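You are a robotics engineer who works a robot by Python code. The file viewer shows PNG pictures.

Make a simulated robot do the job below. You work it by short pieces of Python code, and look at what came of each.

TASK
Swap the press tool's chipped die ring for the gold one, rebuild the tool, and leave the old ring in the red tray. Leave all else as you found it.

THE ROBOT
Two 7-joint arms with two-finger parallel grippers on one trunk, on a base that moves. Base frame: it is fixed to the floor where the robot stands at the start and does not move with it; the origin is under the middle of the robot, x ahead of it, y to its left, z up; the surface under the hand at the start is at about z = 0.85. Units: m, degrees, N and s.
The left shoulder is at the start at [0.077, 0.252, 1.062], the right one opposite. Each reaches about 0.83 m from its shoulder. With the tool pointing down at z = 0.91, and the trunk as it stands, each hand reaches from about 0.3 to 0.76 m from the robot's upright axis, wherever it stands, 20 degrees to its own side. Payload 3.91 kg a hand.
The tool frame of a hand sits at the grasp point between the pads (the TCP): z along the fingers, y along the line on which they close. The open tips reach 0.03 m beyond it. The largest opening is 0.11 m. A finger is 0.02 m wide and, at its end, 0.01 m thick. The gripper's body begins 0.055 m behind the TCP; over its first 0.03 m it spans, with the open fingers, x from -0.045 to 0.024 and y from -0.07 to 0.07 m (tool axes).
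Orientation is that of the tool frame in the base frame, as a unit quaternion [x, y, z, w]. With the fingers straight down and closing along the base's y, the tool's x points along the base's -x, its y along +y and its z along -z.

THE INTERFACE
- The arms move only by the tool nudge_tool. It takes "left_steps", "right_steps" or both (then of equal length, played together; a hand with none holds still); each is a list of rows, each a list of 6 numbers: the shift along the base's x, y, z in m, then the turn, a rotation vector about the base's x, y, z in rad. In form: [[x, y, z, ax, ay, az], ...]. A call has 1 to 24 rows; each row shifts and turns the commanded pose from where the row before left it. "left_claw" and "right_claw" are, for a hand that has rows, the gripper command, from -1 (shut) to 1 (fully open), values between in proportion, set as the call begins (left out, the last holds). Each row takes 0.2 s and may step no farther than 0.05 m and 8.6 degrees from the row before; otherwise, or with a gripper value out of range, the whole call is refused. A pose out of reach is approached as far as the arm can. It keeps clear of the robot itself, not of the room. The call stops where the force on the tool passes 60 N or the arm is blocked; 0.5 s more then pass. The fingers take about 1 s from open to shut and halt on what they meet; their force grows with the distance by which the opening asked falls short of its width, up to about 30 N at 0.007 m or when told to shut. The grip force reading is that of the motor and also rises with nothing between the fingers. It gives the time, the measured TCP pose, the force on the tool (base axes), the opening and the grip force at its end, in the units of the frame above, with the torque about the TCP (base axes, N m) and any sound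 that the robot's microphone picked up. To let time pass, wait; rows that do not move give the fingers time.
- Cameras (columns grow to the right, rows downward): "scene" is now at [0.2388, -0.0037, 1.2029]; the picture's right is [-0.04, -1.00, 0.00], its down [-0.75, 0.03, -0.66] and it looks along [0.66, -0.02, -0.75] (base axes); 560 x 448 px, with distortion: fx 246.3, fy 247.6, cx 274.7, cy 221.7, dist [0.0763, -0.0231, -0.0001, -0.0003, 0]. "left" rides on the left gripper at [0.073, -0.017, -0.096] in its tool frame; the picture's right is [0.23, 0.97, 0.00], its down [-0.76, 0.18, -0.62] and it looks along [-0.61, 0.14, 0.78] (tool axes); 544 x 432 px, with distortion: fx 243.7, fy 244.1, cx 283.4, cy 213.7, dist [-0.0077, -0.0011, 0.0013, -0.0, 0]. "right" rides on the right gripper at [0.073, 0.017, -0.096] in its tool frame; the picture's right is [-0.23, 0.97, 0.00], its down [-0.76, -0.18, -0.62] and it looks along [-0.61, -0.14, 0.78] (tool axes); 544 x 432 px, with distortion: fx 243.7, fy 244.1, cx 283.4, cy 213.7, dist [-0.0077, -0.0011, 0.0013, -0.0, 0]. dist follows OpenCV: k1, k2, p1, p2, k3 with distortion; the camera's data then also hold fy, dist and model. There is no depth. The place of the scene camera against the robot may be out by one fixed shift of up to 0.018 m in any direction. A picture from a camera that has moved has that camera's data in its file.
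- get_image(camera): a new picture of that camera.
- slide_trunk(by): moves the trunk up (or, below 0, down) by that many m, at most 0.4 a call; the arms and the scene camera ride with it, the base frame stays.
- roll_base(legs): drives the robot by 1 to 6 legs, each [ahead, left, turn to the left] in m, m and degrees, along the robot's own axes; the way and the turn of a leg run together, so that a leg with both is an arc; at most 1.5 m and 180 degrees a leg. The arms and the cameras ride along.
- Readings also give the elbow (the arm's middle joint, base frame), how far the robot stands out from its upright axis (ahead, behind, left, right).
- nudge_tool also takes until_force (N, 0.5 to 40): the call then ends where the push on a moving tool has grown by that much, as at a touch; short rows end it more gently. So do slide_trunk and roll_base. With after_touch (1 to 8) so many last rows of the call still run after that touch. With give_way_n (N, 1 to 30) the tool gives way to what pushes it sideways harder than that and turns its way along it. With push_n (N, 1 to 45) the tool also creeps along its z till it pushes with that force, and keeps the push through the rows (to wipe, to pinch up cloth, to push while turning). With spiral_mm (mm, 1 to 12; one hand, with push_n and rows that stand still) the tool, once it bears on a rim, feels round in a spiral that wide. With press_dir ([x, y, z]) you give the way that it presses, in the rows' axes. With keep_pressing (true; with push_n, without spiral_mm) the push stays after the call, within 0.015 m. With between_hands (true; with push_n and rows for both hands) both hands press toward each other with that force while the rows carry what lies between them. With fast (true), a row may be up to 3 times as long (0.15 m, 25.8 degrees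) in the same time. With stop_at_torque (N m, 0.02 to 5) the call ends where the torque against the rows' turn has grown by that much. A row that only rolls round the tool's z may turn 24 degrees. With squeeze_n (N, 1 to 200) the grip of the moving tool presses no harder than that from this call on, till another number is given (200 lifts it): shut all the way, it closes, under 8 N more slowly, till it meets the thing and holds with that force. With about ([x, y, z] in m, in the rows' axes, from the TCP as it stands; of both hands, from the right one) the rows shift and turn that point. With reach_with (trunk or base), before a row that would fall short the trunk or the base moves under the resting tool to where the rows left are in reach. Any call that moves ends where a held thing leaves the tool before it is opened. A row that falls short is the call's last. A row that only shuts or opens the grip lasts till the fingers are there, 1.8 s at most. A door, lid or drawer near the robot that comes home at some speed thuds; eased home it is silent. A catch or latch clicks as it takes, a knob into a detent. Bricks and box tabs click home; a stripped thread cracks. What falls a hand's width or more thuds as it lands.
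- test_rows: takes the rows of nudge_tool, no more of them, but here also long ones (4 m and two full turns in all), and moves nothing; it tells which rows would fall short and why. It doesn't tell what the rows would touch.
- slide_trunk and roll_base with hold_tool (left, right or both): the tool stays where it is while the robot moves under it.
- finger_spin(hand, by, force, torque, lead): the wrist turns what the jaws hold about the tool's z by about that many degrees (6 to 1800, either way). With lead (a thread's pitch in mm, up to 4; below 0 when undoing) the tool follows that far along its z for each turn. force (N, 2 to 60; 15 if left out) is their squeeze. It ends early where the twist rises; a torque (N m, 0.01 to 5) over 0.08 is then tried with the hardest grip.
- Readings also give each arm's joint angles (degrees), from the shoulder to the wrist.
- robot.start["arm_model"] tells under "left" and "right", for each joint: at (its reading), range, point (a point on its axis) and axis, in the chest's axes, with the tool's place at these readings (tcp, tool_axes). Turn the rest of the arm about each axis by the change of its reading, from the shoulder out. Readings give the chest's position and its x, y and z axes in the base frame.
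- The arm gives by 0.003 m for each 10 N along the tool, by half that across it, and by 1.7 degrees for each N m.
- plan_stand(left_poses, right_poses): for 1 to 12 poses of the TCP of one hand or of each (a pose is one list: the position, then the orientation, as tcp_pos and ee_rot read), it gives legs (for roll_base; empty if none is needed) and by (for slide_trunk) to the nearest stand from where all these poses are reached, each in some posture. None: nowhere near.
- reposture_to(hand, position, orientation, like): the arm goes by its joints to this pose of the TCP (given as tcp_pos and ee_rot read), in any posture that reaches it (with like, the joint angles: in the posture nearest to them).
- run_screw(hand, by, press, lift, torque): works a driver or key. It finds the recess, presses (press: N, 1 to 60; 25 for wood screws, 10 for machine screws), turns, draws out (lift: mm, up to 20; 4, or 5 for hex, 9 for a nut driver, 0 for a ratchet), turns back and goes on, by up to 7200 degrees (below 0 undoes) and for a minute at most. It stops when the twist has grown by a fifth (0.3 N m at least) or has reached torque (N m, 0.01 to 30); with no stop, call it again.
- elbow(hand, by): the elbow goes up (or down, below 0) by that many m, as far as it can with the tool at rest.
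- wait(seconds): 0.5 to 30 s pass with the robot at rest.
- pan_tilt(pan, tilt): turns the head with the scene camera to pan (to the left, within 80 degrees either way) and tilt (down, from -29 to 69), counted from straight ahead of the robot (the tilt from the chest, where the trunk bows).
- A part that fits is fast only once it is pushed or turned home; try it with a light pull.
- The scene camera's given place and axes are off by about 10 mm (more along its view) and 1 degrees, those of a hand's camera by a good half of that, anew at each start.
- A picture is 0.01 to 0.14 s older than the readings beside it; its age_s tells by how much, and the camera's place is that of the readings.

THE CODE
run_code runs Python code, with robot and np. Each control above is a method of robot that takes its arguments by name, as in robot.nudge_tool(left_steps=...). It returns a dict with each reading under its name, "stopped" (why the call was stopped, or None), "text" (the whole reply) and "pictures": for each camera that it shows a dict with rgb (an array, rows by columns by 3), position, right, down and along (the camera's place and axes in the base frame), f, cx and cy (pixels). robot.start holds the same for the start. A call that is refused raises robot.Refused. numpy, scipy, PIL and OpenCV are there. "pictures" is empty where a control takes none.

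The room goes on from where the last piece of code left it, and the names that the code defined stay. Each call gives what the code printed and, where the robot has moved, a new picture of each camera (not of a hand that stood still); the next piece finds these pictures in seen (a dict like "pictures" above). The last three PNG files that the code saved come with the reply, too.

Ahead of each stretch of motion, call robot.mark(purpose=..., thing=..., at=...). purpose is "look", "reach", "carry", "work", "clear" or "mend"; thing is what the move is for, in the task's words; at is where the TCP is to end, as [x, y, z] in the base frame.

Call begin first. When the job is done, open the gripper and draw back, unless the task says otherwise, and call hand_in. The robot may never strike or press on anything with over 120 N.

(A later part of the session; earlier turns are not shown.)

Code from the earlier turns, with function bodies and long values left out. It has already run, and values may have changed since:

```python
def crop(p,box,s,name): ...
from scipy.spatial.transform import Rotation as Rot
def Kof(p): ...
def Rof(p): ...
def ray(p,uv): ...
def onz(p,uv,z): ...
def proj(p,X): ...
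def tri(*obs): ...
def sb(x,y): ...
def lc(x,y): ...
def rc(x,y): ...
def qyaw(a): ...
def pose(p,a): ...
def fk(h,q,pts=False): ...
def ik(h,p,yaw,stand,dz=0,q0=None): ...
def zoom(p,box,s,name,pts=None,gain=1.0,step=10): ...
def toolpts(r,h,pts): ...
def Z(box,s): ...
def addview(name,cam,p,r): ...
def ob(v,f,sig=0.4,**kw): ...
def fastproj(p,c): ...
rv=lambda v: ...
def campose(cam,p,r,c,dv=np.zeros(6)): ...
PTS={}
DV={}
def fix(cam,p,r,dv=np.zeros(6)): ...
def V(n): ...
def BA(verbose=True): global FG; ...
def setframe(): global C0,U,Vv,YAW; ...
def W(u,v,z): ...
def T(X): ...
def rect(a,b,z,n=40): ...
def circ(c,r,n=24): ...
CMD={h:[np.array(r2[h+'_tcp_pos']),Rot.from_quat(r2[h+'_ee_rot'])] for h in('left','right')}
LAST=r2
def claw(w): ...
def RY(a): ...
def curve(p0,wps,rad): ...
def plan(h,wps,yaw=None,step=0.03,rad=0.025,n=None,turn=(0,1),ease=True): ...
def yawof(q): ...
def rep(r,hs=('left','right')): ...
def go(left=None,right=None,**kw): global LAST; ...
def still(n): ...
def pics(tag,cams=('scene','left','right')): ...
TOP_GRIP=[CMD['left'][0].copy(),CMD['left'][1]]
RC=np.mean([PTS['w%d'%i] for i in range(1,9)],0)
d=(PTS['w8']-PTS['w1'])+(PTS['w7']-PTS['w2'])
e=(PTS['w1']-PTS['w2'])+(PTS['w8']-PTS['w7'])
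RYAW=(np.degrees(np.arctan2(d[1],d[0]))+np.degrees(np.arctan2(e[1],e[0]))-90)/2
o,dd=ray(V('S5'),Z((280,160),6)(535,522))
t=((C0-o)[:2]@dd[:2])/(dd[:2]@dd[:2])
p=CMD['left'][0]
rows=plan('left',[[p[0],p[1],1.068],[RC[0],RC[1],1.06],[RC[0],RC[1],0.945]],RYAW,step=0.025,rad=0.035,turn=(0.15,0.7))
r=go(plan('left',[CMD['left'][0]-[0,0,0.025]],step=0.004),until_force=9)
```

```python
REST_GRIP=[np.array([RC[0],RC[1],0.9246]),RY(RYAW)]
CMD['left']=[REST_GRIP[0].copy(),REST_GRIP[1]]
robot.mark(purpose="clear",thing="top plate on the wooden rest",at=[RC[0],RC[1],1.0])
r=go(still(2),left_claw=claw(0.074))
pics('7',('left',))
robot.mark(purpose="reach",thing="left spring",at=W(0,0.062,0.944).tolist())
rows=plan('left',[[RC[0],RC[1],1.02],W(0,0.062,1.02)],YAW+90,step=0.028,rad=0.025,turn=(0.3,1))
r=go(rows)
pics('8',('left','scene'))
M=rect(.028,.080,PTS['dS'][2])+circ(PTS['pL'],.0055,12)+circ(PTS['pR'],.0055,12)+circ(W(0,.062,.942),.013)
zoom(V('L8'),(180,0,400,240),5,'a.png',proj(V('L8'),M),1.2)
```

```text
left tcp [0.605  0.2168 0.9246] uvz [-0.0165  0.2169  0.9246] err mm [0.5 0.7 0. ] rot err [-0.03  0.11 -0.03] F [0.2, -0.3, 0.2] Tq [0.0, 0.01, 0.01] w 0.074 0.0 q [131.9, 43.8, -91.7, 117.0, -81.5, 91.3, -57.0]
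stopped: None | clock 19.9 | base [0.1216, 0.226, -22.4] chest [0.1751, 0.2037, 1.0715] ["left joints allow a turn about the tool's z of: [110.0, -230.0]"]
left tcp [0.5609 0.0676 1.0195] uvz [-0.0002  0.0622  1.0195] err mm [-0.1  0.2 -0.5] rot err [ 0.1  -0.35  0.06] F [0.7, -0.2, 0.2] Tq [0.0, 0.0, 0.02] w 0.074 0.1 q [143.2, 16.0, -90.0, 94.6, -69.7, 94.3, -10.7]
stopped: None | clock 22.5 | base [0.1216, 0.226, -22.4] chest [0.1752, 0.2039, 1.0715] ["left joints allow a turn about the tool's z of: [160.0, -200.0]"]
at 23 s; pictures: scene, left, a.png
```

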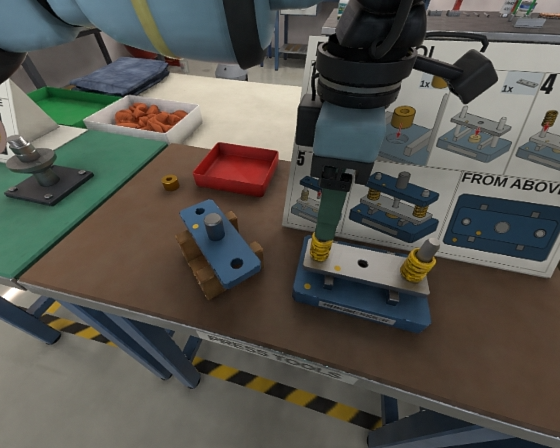

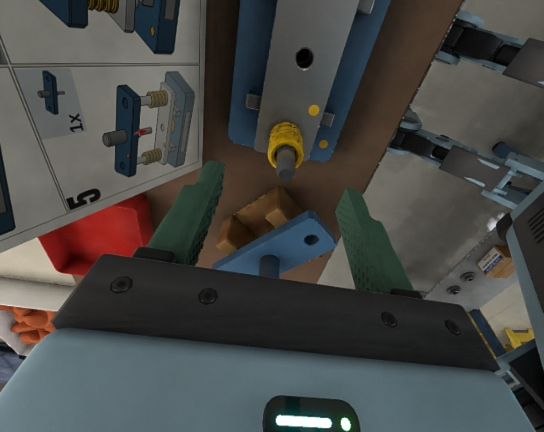

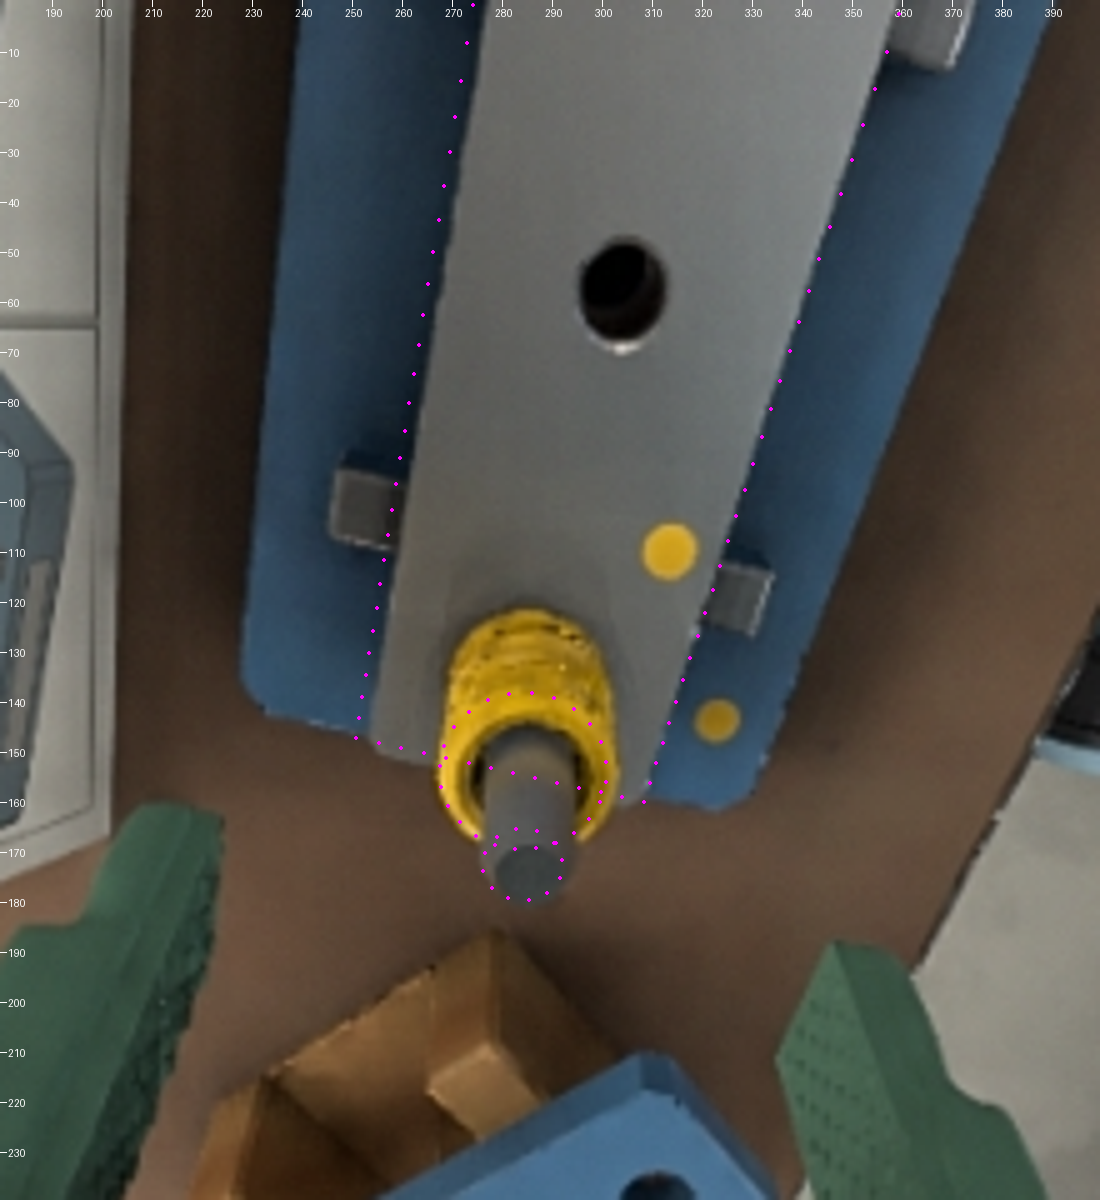

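```python
ob('L8',Z((180,0),5),dS=(669,551),dB=(717,721)); ob('L8',Z((180,0),5),0.7,pL=(527,872))
sd=BA(False); setframe(); print(C0,YAW,PTS['dS'],DV['L8']*1e3)
r=go(plan('left',[W(0,0.062,0.944)],YAW+90,step=0.02),left_claw=claw(0.046))
r=go(still(3),left_claw=-1,squeeze_n=15)
pics('9',('left',))
M=circ(PTS['pL'],.005,12)+circ(W(0,.062,.942),.014)
zoom(V('L9'),(200,100,380,280),6,'a.png',proj(V('L9'),M),1.2)
```

```text
[0.5372 0.0103 0.9709] -22.39544723692173 [0.533  0.0488 0.9024] [ 0.0676 -0.337  -0.1253 -0.2854  0.2334 -0.0345]
left tcp [0.5612 0.0673 0.9427] uvz [0.0004 0.0619 0.9427] err mm [ 0.4 -0.3 -1.3] rot err [ 0.1  -0.35 -0.03] F [-0.2, 0.0, -0.7] Tq [0.0, 0.01, 0.0] w 0.0459 0.1 q [137.2, 16.9, -95.0, 99.3, -76.2, 87.4, -8.5]
stopped: None | clock 24.1 | base [0.1216, 0.226, -22.4] chest [0.1752, 0.2037, 1.0712] ["left joints allow a turn about the tool's z of: [160.0, -200.0]"]
left tcp [0.5612 0.0674 0.9426] uvz [0.0004 0.062  0.9426] err mm [ 0.4 -0.2 -1.4] rot err [ 0.1  -0.35 -0.03] F [-0.1, -0.1, 0.5] Tq [0.01, 0.04, -0.01] w 0.0277 15.2 q [137.2, 16.9, -95.0, 99.3, -76.2, 87.4, -8.5]
stopped: None | clock 26.1 | base [0.1216, 0.226, -22.4] chest [0.1752, 0.2037, 1.0712] ["left joints allow a turn about the tool's z of: [160.0, -200.0]"]
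at 26 s; pictures: scene, left, a.png
```

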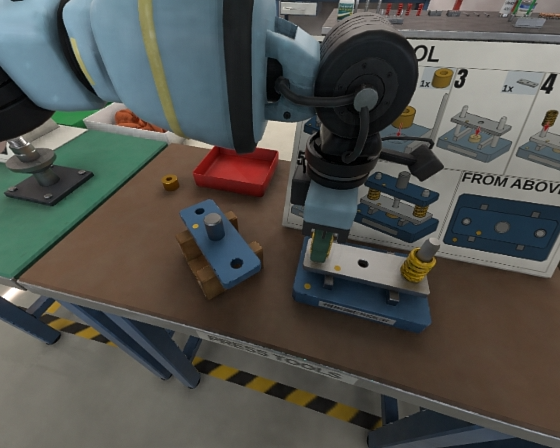

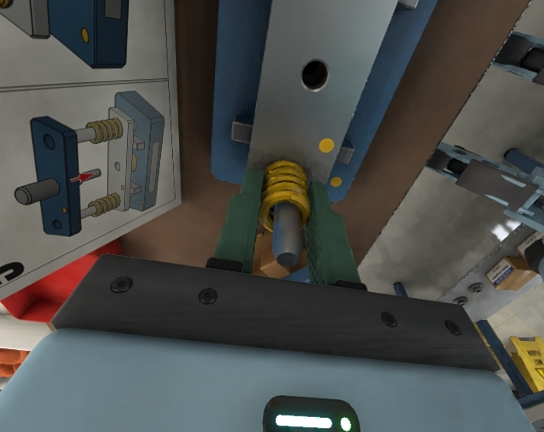

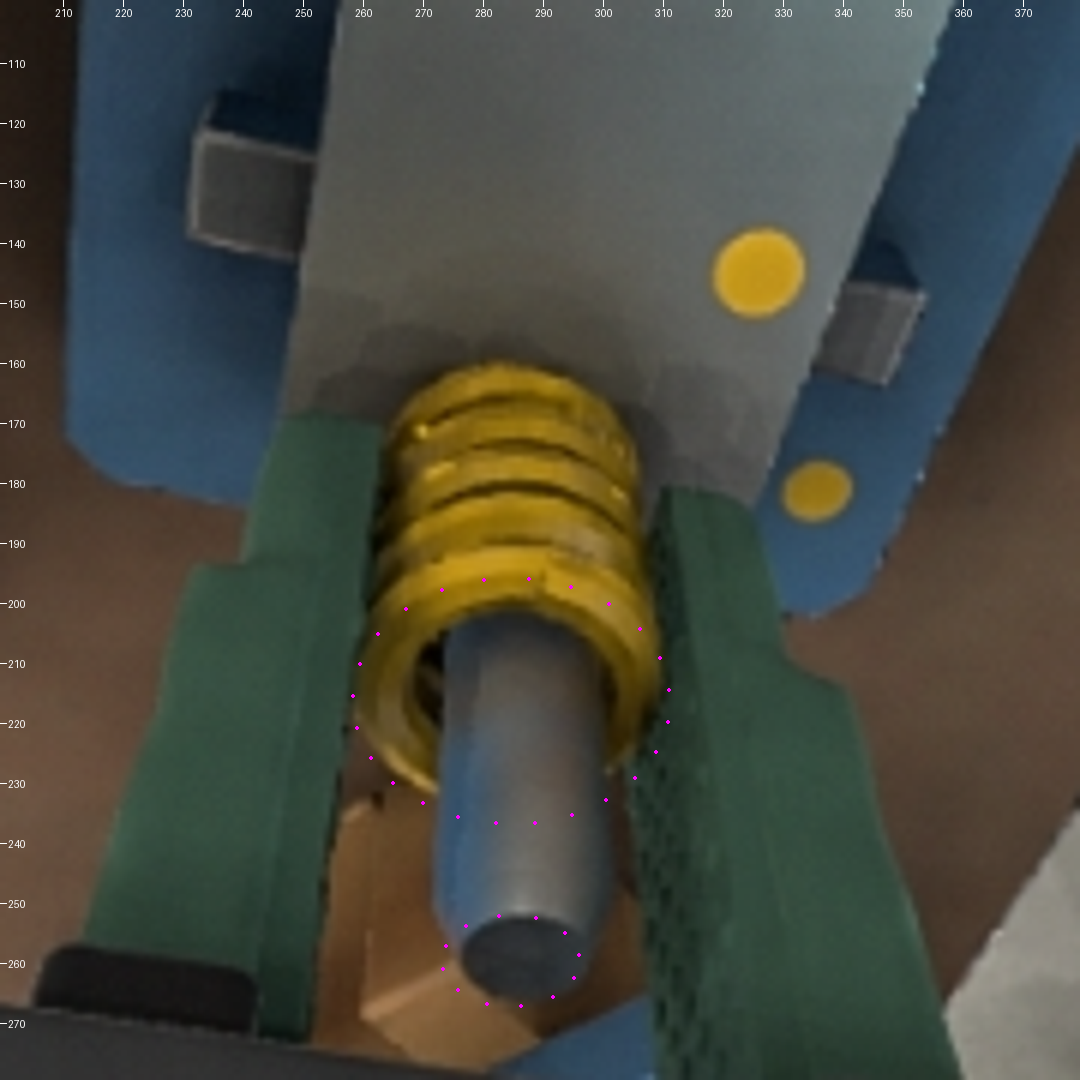

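```python
ob('L9',Z((200,100),6),dS=(759,273),dB=(817,491),pL=(522,957))
SL_GRIP=[CMD['left'][0].copy(),CMD['left'][1]]; SL_meas=np.array(LAST['left_tcp_pos'])
robot.mark(purpose="carry",thing="left spring, to the bench",at=W(-0.04,0.36,0.892).tolist())
r=go(plan('left',[SL_GRIP[0]+[0,0,0.075]],step=0.012))
assert not r['stopped'] and abs(r['left_ft_force'][2])<3
p=CMD['left'][0]
lr=plan('left',[[p[0],p[1],1.04],W(-0.04,0.36,1.03),W(-0.04,0.36,0.902)],step=0.03,rad=0.035)
rr=np.r_[still(4),plan('right',[W(0,-0.062,1.02)],YAW-90,n=len(lr)-4)]
print(len(lr),robot.test_rows(left_steps=lr.tolist(),right_steps=rr.tolist())['text'])
r=go(lr,rr)
pics('10')
M=rect(.028,.080,PTS['dS'][2])+circ(PTS['pL'],.0045,12)+circ(PTS['pR'],.0055,12)+circ(W(0,-.062,.941),.014)
zoom(V('R10'),(180,0,400,240),5,'a.png',proj(V('R10'),M),1.2)
zoom(V('L10'),(200,100,380,280),6,'b.png',None,1.2)
```

```text
left tcp [0.5611 0.0684 1.0187] uvz [-0.0001  0.0629  1.0187] err mm [ 0.3  0.8 -0.3] rot err [ 0.1  -0.35 -0.03] F [0.0, 0.9, -1.4] Tq [-0.02, 0.03, 0.0] w 0.0277 14.9 q [143.6, 16.1, -90.3, 94.6, -69.4, 94.0, -10.9]
stopped: None | clock 28.0 | base [0.1216, 0.226, -22.4] chest [0.1752, 0.2038, 1.0711] ["left joints allow a turn about the tool's z of: [160.0, -200.0]"]
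16 every row is in reach
left tcp [0.6367 0.3578 0.903 ] uvz [-0.0404  0.3592  0.903 ] err mm [-0.7 -0.5  1. ] rot err [ 0.1  -0.35 -0.03] F [0.3, 0.1, -0.6] Tq [0.01, 0.01, 0.02] w 0.0277 14.8 q [131.7, 68.6, -95.2, 123.3, -85.4, 91.2, -35.4]
right tcp [ 0.515  -0.0484  1.0194] uvz [ 0.0018 -0.0627  1.0194] err mm [ 1.4 -1.3 -0.6] rot err [-0.19  0.29  0.38] F [-0.1, -0.4, -0.4] Tq [0.0, -0.02, 0.01] w 0.0502 0.0 q [137.8, 29.2, -83.9, 103.2, -73.3, 100.4, -14.2]
stopped: None | clock 31.7 | base [0.1216, 0.226, -22.4] chest [0.1748, 0.204, 1.0732] ["left joints allow a turn about the tool's z of: [130.0, -200.0]", "right joints allow a turn about the tool's z of: [200.0, -160.0]"]
at 32 s; pictures: scene, right, left, a.png, b.png
```

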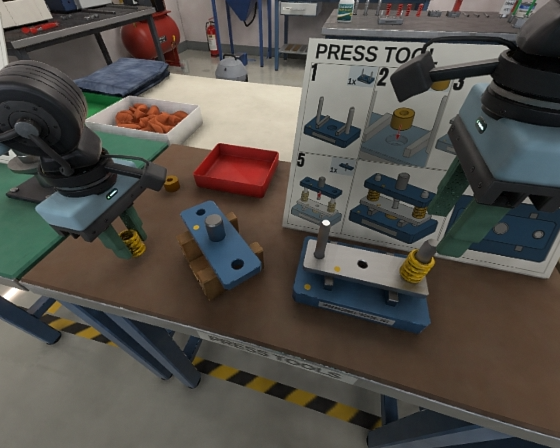

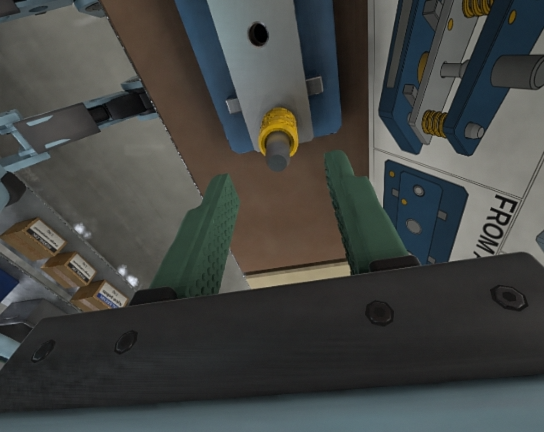

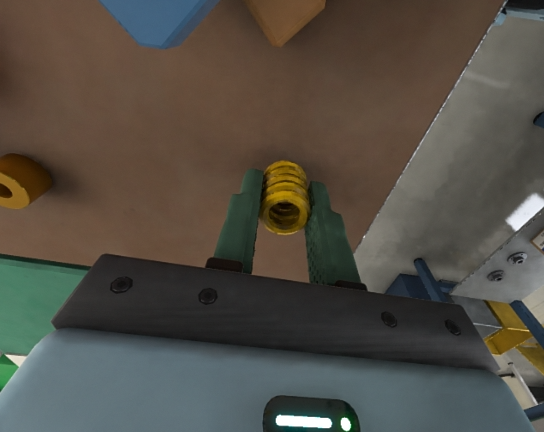

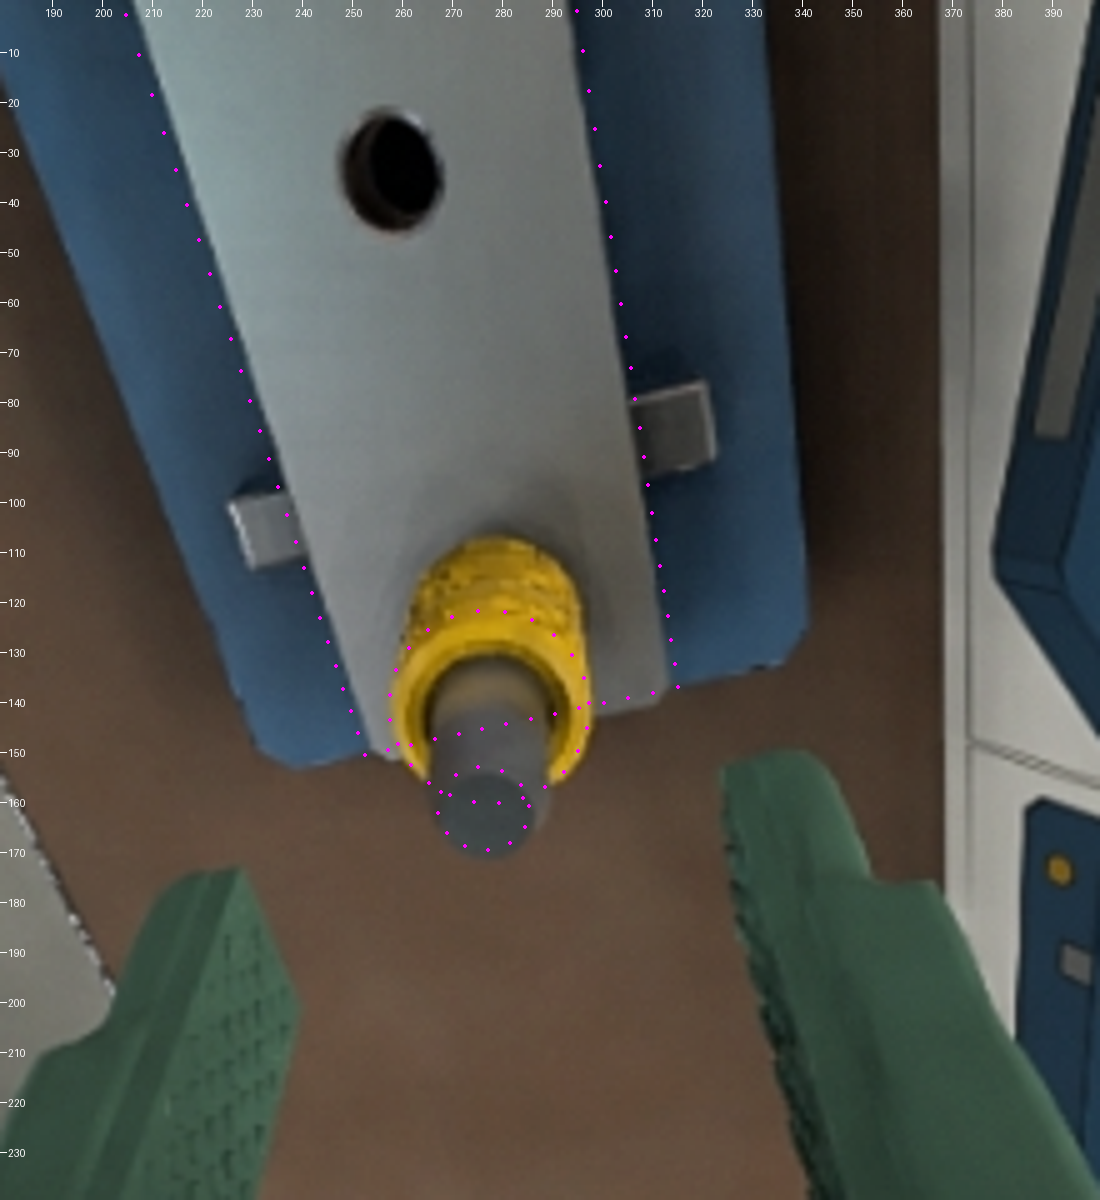

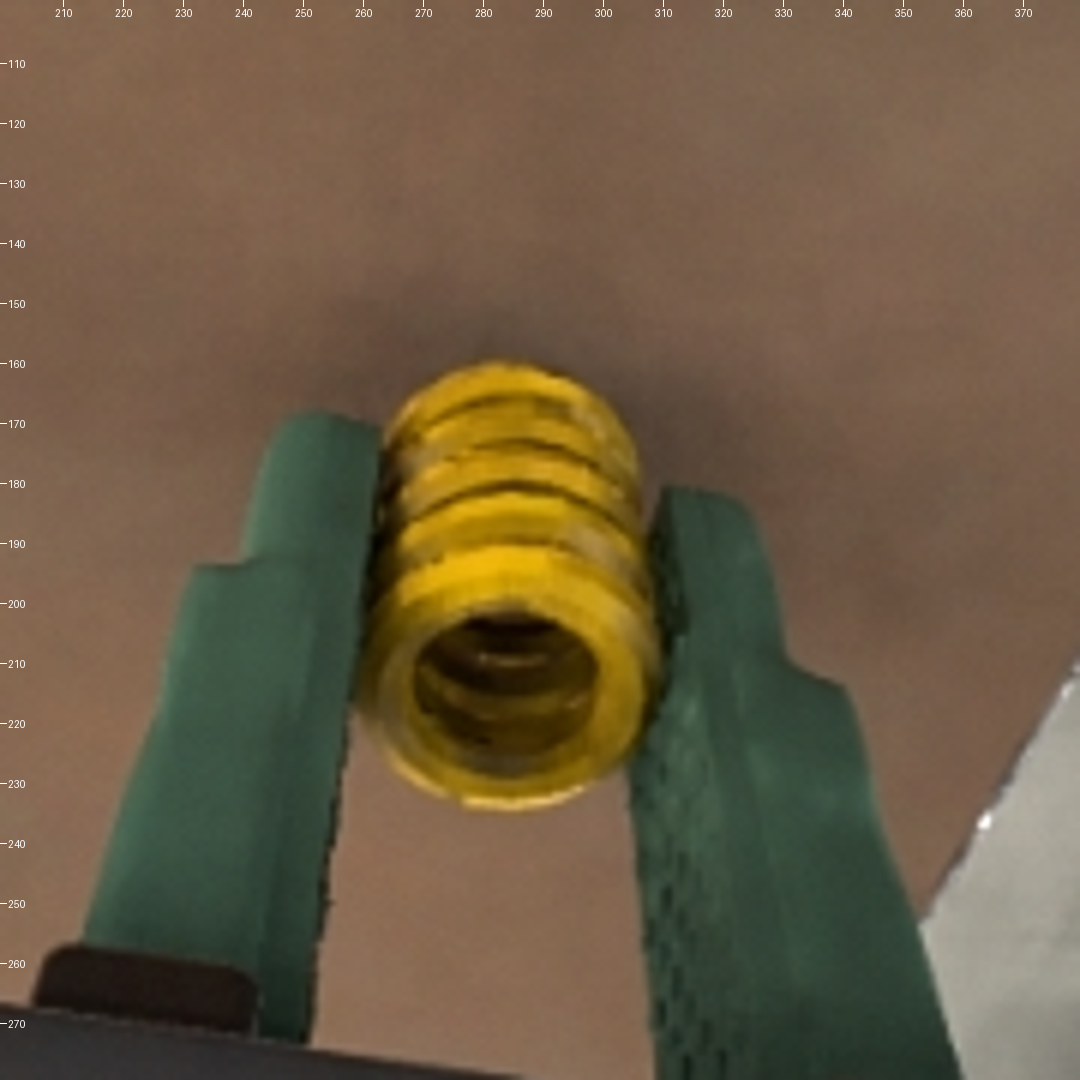

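```python
ob('R10',Z((180,0),5),0.6,pR=(487,817),hS=(392,170)); ob('L8',Z((180,0),5),0.6,hS=(623,294))
sd=BA(); setframe(); print(C0,YAW,T(PTS['hS']))
r=go(plan('left',[CMD['left'][0]-[0,0,0.014]],step=0.003),until_force=3)
SL_TABLE=[np.array(r['left_tcp_pos']),RY(YAW+90)]
zoom(V('L10'),(0,130,90,230),8,'a.png',None,1.3)
```

```text
S0 rms 0.42 [] [-0.2 -0.1  0.2 -0.7 -0.2  0.5]
S1 rms 0.27 [] [ 0.3 -1.4 -0.  -1.  -0.5 -1.5]
S2 rms 0.48 [] [ 0.1  0.3 -0.1  2.1  0.3  0.8]
L0 rms 0.54 [] [-0.4  0.2  0.8  0.4 -0.3 -0.9]
L2 rms 0.32 [] [-0.3 -0.3 -0.2 -0.3 -0.2 -1. ]
R0 rms 0.67 [] [ 0.4 -0.   0.1 -0.1 -0.4  0.2]
R2 rms 0.38 [] [-0.2 -0.2  0.  -0.3  0.5 -0.5]
L3 rms 0.24 [] [ 0.   0.   0.1 -0.1 -0.   1.1]
R3 rms 0.21 [] [ 0.1 -0.   0.  -0.1 -0.3  0.1]
L4 rms 0.1 [] [-0.2  0.4 -0.1 -0.1  0.1 -0.6]
L8 rms 0.13 [] [ 0.1 -0.5 -0.2 -0.8 -0.2  0.3]
L9 rms 0.11 [] [ 0.5  0.2  0.2  0.5  0.5 -0.3]
R10 rms 0.18 [] [-0.1  0.4 -0.1  0.4  0.3  0.2]
left fingers [[0.1, -0.2], [0.2, -0.4], [0.2, 0.2], [-0.2, 0.4]]
right fingers [[0.0, -0.2], [0.0, 0.4], [0.2, 0.2], [0.1, -0.4]]
{'scene': array([ 0.0041,  0.0016,  0.0026, -0.005 ,  0.0104,  0.0125, -0.0002,
        0.0007, -0.0029]), 'left': array([ 0.0071, -0.0032, -0.0038,  0.0033, -0.0014, -0.0006]), 'right': array([-0.0077,  0.0023,  0.009 ,  0.0015, -0.0016,  0.0008])} [0.0094 0.0294 0.0555]
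[0.537  0.01   0.9711] -22.32861990671405 [-0.0004  0.0004  0.8982]
left tcp [0.6384 0.3579 0.8906] uvz [-0.0384  0.3603  0.8906] err mm [ 1.  -0.4  2.6] rot err [ 0.1  -0.35 -0.03] F [-0.4, 0.1, 0.9] Tq [-0.03, 0.0, 0.01] w 0.0277 15.4 q [130.0, 68.6, -95.7, 123.3, -87.0, 89.8, -35.4]
stopped: stopped in row 7 (left hand): the force on the tool changed by as much as was asked; the commanded pose now lies on the row's line, as far along as the tool got | clock 33.7 | base [0.1216, 0.226, -22.4] chest [0.1748, 0.204, 1.0732] ["left joints allow a turn about the tool's z of: [130.0, -200.0]", "stopped in row 7 (left hand): the force on the tool changed by as much as was asked; the commanded pose now lies on the row's line, as far along as the tool got"]
at 34 s; pictures: scene, left, a.png
```

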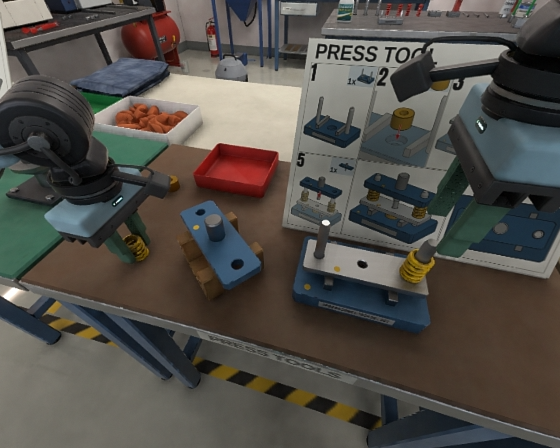

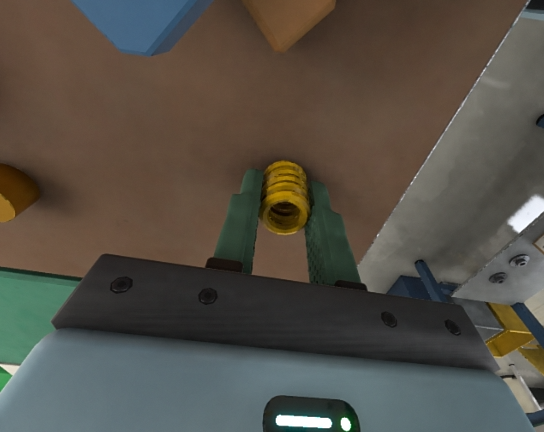

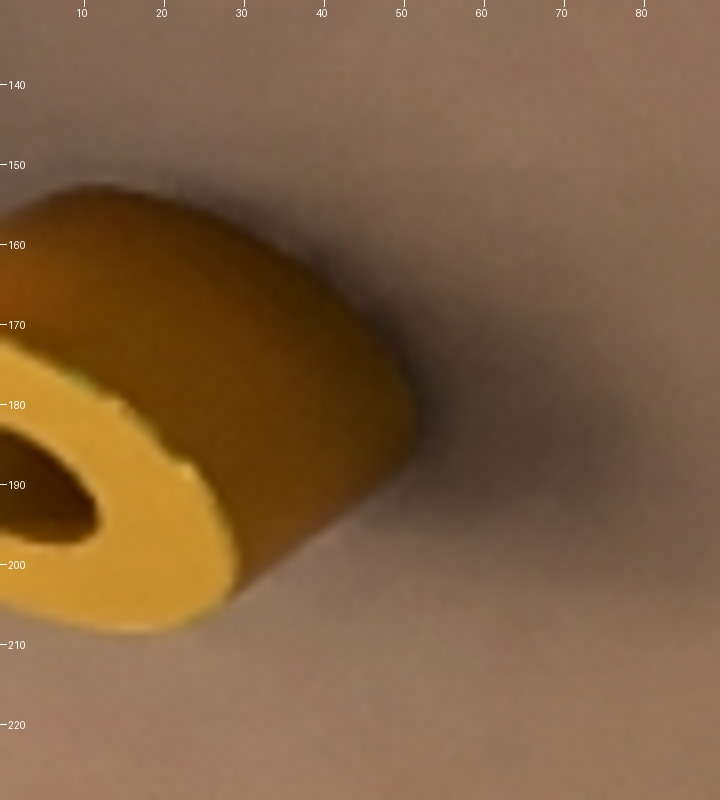

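```python
CMD['left']=[SL_TABLE[0].copy(),CMD['left'][1]]
CMD['right'][0]=CMD['right'][0]+np.array([0.0011,-0.0008,0])
CMD['right'][1]=Rot.from_rotvec(np.radians([-0.15,0.2,0.3]))*CMD['right'][1]
robot.mark(purpose="reach",thing="right spring",at=W(0,-0.062,0.943).tolist())
rr=plan('right',[W(0,-0.062,0.943)],YAW-90,n=8)
lr=np.r_[still(2),plan('left',[CMD['left'][0]+[0,0,0.10]],n=6)]
r=go(lr,rr,left_claw=claw(0.05))
r=go(None,still(3),right_claw=-1,squeeze_n=15)
pics('11')
M=circ(PTS['pR'],.0055,12)+circ(W(0,-.062,.941),.014)
zoom(V('R11'),(190,90,370,270),6,'a.png',proj(V('R11'),M),1.2)
```

```text
left tcp [0.6378 0.358  0.9899] uvz [-0.039   0.3602  0.9899] err mm [-0.6  0.1 -0.7] rot err [0. 0. 0.] F [-0.2, -0.2, 0.2] Tq [-0.05, 0.02, -0.01] w 0.0496 0.1 q [140.4, 66.4, -89.9, 119.3, -75.5, 101.0, -35.7]
right tcp [ 0.5137 -0.0476  0.9443] uvz [ 0.0003 -0.0621  0.9443] err mm [ 0.2 -0.2  1.3] rot err [-0.13  0.19  0.31] F [0.3, -0.8, -0.4] Tq [-0.01, 0.0, 0.01] w 0.0502 0.0 q [130.9, 30.8, -88.4, 108.2, -80.9, 93.7, -12.6]
stopped: None | clock 35.9 | base [0.1216, 0.226, -22.4] chest [0.1748, 0.2038, 1.0746] ["left joints allow a turn about the tool's z of: [130.0, -210.0]", "right joints allow a turn about the tool's z of: [200.0, -160.0]"]
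right tcp [ 0.5139 -0.0477  0.9441] uvz [ 0.0005 -0.0621  0.9441] err mm [ 0.4 -0.3  1.1] rot err [-0.22  0.13 -0.01] F [0.3, 0.4, 0.6] Tq [0.0, -0.02, -0.02] w 0.0278 15.6 q [130.9, 30.8, -88.4, 108.2, -80.9, 93.7, -12.2]
stopped: None | clock 37.7 | base [0.1216, 0.226, -22.4] chest [0.1749, 0.2038, 1.0745] ["right joints allow a turn about the tool's z of: [200.0, -160.0]"]
at 38 s; pictures: scene, right, left, a.png
```

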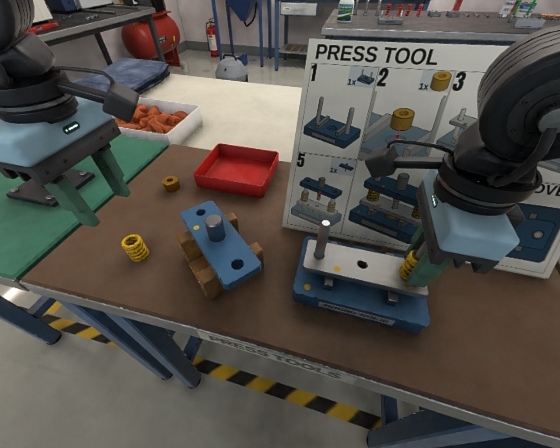

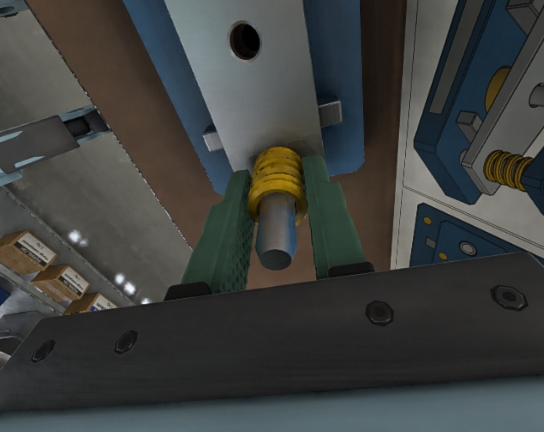

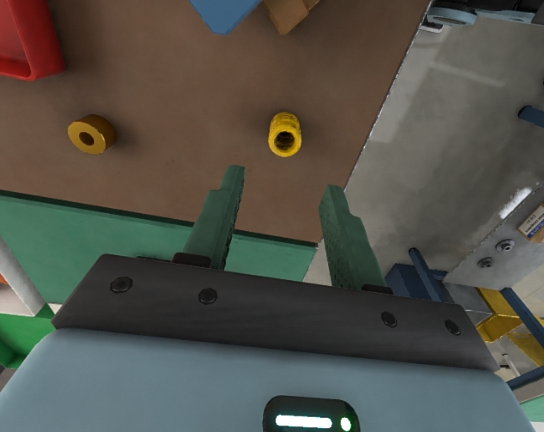

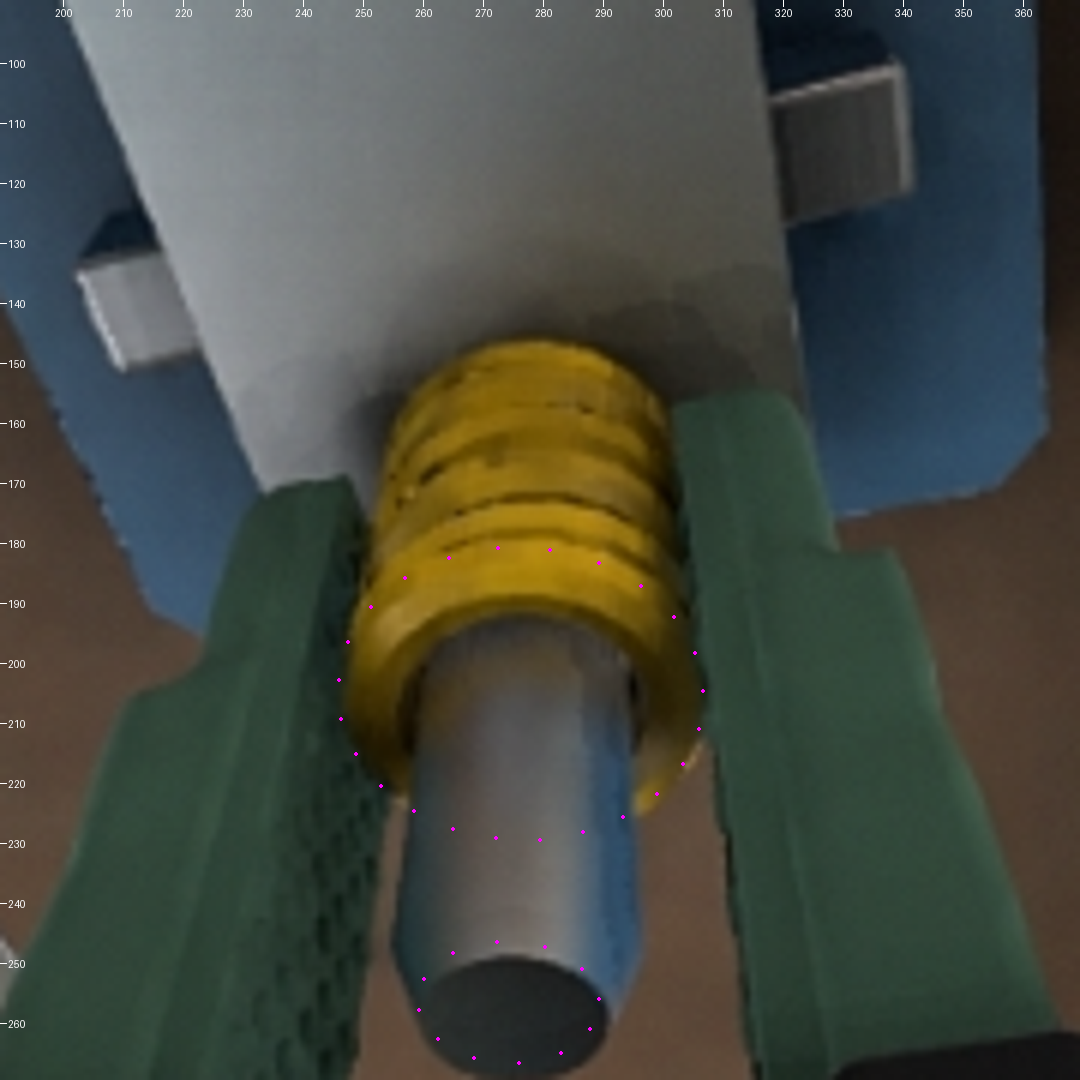

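```python
ob('R11',Z((190,90),6),0.6,pR=(514,1018))
SR_GRIP=[CMD['right'][0].copy(),CMD['right'][1]]; SR_meas=np.array(LAST['right_tcp_pos'])
robot.mark(purpose="carry",thing="right spring, to the bench",at=W(-0.02,-0.19,0.892).tolist())
r=go(None,plan('right',[SR_GRIP[0]+[0,0,0.075]],step=0.012))
assert not r['stopped'] and abs(r['right_ft_force'][2])<3
p=CMD['right'][0]
r=go(None,plan('right',[[p[0],p[1],1.035],W(-0.02,-0.19,1.02),W(-0.02,-0.19,0.901)],step=0.028,rad=0.03))
pics('12',('right',))
r=go(None,plan('right',[CMD['right'][0]-[0,0,0.013]],step=0.003),until_force=3)
SR_TABLE=[np.array(r['right_tcp_pos']),CMD['right'][1]]
zoom(V('R12'),(190,90,370,270),6,'a.png',None,1.2)
zoom(V('L11'),(50,95,140,175),10,'b.png',None,1.3)
```

```text
right tcp [ 0.5125 -0.0467  1.0186] uvz [-0.0012 -0.0617  1.0186] err mm [-1.   0.7  0.6] rot err [-0.22  0.13 -0.01] F [-0.3, -0.5, -1.4] Tq [0.03, 0.0, 0.02] w 0.0278 15.7 q [137.0, 29.2, -83.1, 103.6, -73.9, 100.6, -13.4]
stopped: None | clock 39.6 | base [0.1216, 0.226, -22.4] chest [0.175, 0.2038, 1.0745] ["right joints allow a turn about the tool's z of: [200.0, -160.0]"]
right tcp [ 0.4448 -0.1579  0.901 ] uvz [-0.0215 -0.1903  0.901 ] err mm [-1.5  0.3  0. ] rot err [-0.22  0.13 -0.01] F [0.2, -0.1, -1.2] Tq [0.02, 0.03, 0.01] w 0.0278 14.9 q [126.8, 53.4, -89.7, 120.1, -85.8, 92.3, -23.3]
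stopped: None | clock 42.2 | base [0.1216, 0.226, -22.4] chest [0.176, 0.2024, 1.0711] ["right joints allow a turn about the tool's z of: [190.0, -140.0]"]
right tcp [ 0.4447 -0.1578  0.8901] uvz [-0.0217 -0.1903  0.8901] err mm [-1.6  0.4  2.1] rot err [-0.22  0.13 -0.01] F [-0.4, -0.5, -0.2] Tq [-0.04, -0.02, 0.04] w 0.0278 15.5 q [125.5, 53.5, -90.2, 120.3, -87.2, 91.4, -23.2]
stopped: stopped in row 6 (right hand): the force on the tool changed by as much as was asked; the commanded pose now lies on the row's line, as far along as the tool got | clock 44.0 | base [0.1216, 0.226, -22.4] chest [0.176, 0.2025, 1.0711] ["right joints allow a turn about the tool's z of: [190.0, -140.0]", "stopped in row 6 (right hand): the force on the tool changed by as much as was asked; the commanded pose now lies on the row's line, as far along as the tool got"]
at 44 s; pictures: scene, right, a.png, b.png
```

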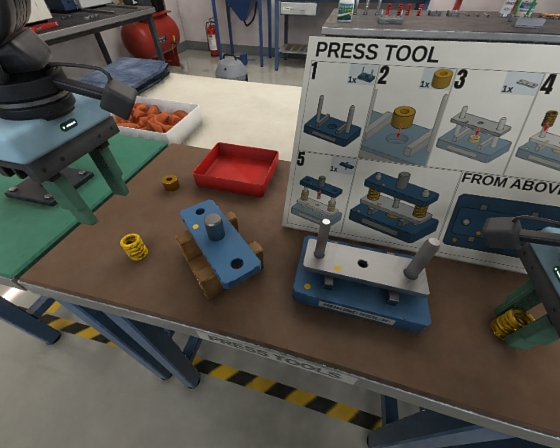

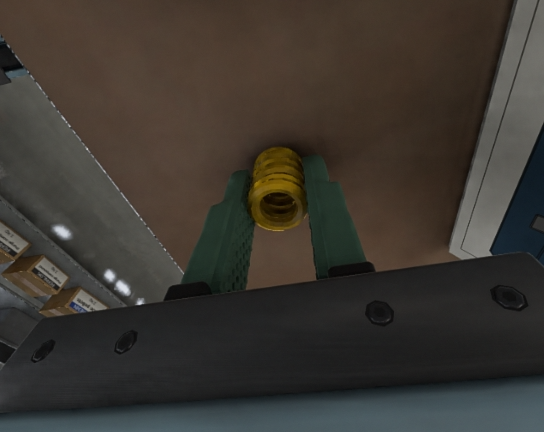

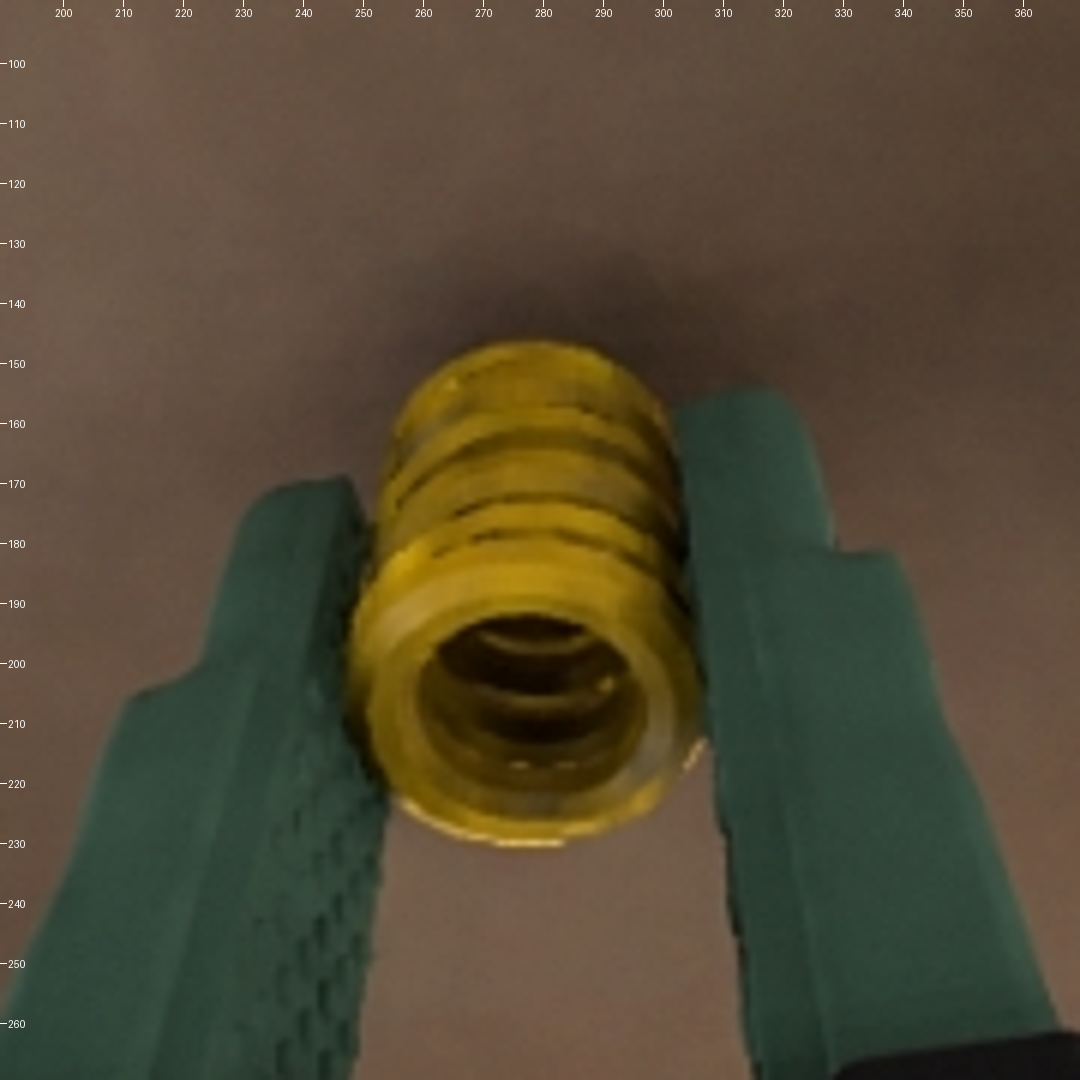

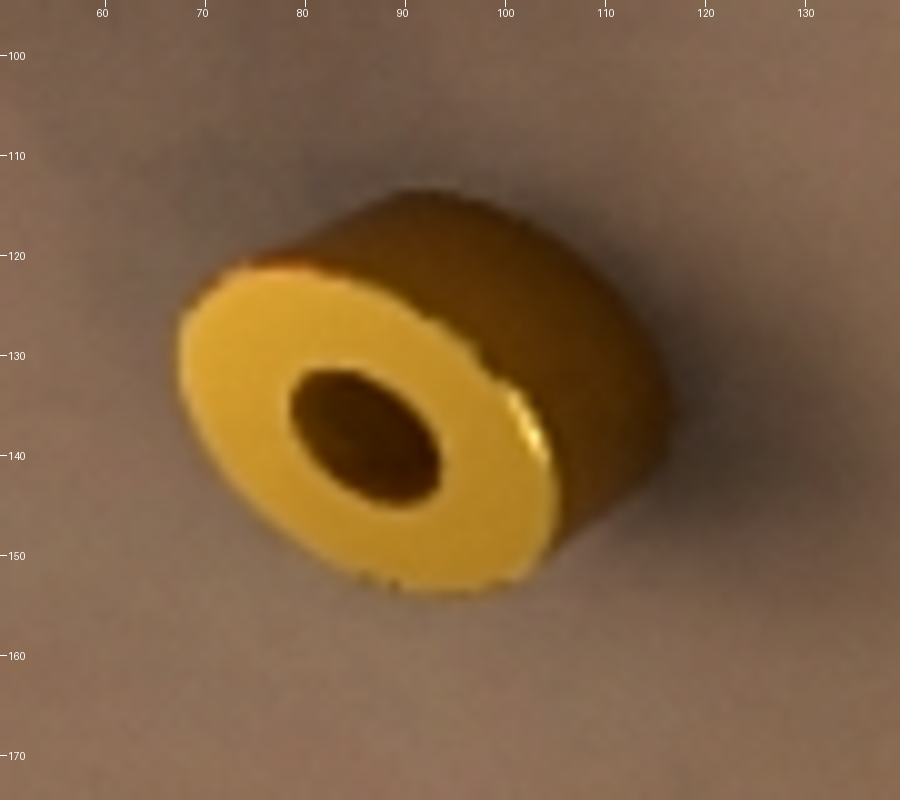

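```python
ob('L11',Z((50,95),10),0.4,gold=(366,438))
sd=BA(False); setframe(); print(C0,YAW,PTS['gold'],T(PTS['gold']),sd['gold']*1e3,PTS['dS'],PTS['dB'])
robot.mark(purpose="clear",thing="right spring on the bench",at=(SR_TABLE[0]+[0,0,0.1]).tolist())
r=go(None,still(2),right_claw=claw(0.072),squeeze_n=200)
robot.mark(purpose="reach",thing="stripper plate",at=W(0,0,0.918).tolist())
p=CMD['right'][0]
r=go(None,plan('right',[[p[0],p[1],1.015],W(0,0,1.015),W(0,0,0.975)],YAW-90,step=0.028,rad=0.035))
pics('13',('right',))
M=rect(.026,.080,PTS['dS'][2])+circ(PTS['pL'],.0045,12)+circ(PTS['pR'],.0055,12)+circ(W(0,0,PTS['dS'][2]),.0055,12)+circ(PTS['dS'],.0035,12)
zoom(V('R13'),(150,0,410,280),4,'a.png',proj(V('R13'),M),1.2)
```

```text
Traceback (most recent call last):
  File "code25", line 3, in <module>
    sd=BA(False); setframe(); print(C0,YAW,PTS['gold'],T(PTS['gold']),sd['gold']*1e3,PTS['dS'],PTS['dB'])
                                                                      ~~^^^^^^^^
TypeError: 'NoneType' object is not subscriptable
at 44 s; pictures: none, as the robot has not moved
```

```python
setframe(); print(C0,YAW,PTS['gold'],T(PTS['gold']),PTS['dS'],PTS['dB'])
robot.mark(purpose="clear",thing="right spring on the bench",at=(SR_TABLE[0]+[0,0,0.1]).tolist())
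r=go(None,still(2),right_claw=claw(0.072),squeeze_n=200)
robot.mark(purpose="reach",thing="stripper plate",at=W(0,0,0.918).tolist())
p=CMD['right'][0]
r=go(None,plan('right',[[p[0],p[1],1.015],W(0,0,1.015),W(0,0,0.975)],YAW-90,step=0.028,rad=0.035))
pics('13',('right',))
M=rect(.026,.080,PTS['dS'][2])+circ(PTS['pL'],.0045,12)+circ(PTS['pR'],.0055,12)+circ(W(0,0,PTS['dS'][2]),.0055,12)+circ(PTS['dS'],.0035,12)
zoom(V('R13'),(150,0,410,280),4,'a.png',proj(V('R13'),M),1.2)
```

```text
[0.537  0.0098 0.9714] -22.35169319554285 [0.8186 0.3306 0.8726] [0.1384 0.4037 0.8726] [0.5332 0.0483 0.9025] [0.5247 0.0906 0.8775]
right tcp [ 0.4447 -0.1578  0.89  ] uvz [-0.0217 -0.1901  0.89  ] err mm [ 0.   0.  -0.1] rot err [0. 0. 0.] F [-0.3, 0.5, -1.0] Tq [0.01, 0.03, 0.0] w 0.0723 0.0 q [125.5, 53.5, -90.2, 120.3, -87.2, 91.4, -23.2]
stopped: None | clock 45.0 | base [0.1216, 0.226, -22.4] chest [0.176, 0.2025, 1.0711] ["right joints allow a turn about the tool's z of: [190.0, -140.0]"]
right tcp [0.5376 0.0096 0.975 ] uvz [0.0006 0.     0.975 ] err mm [ 0.6 -0.2  0. ] rot err [-0.1  -0.06 -0.08] F [0.1, 0.6, 0.9] Tq [-0.01, 0.02, 0.0] w 0.0723 0.1 q [134.9, 20.0, -87.0, 100.2, -77.1, 95.1, -8.9]
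stopped: None | clock 48.2 | base [0.1216, 0.226, -22.4] chest [0.1761, 0.2024, 1.0707] ["right joints allow a turn about the tool's z of: [200.0, -160.0]"]
at 48 s; pictures: scene, right, a.png
```

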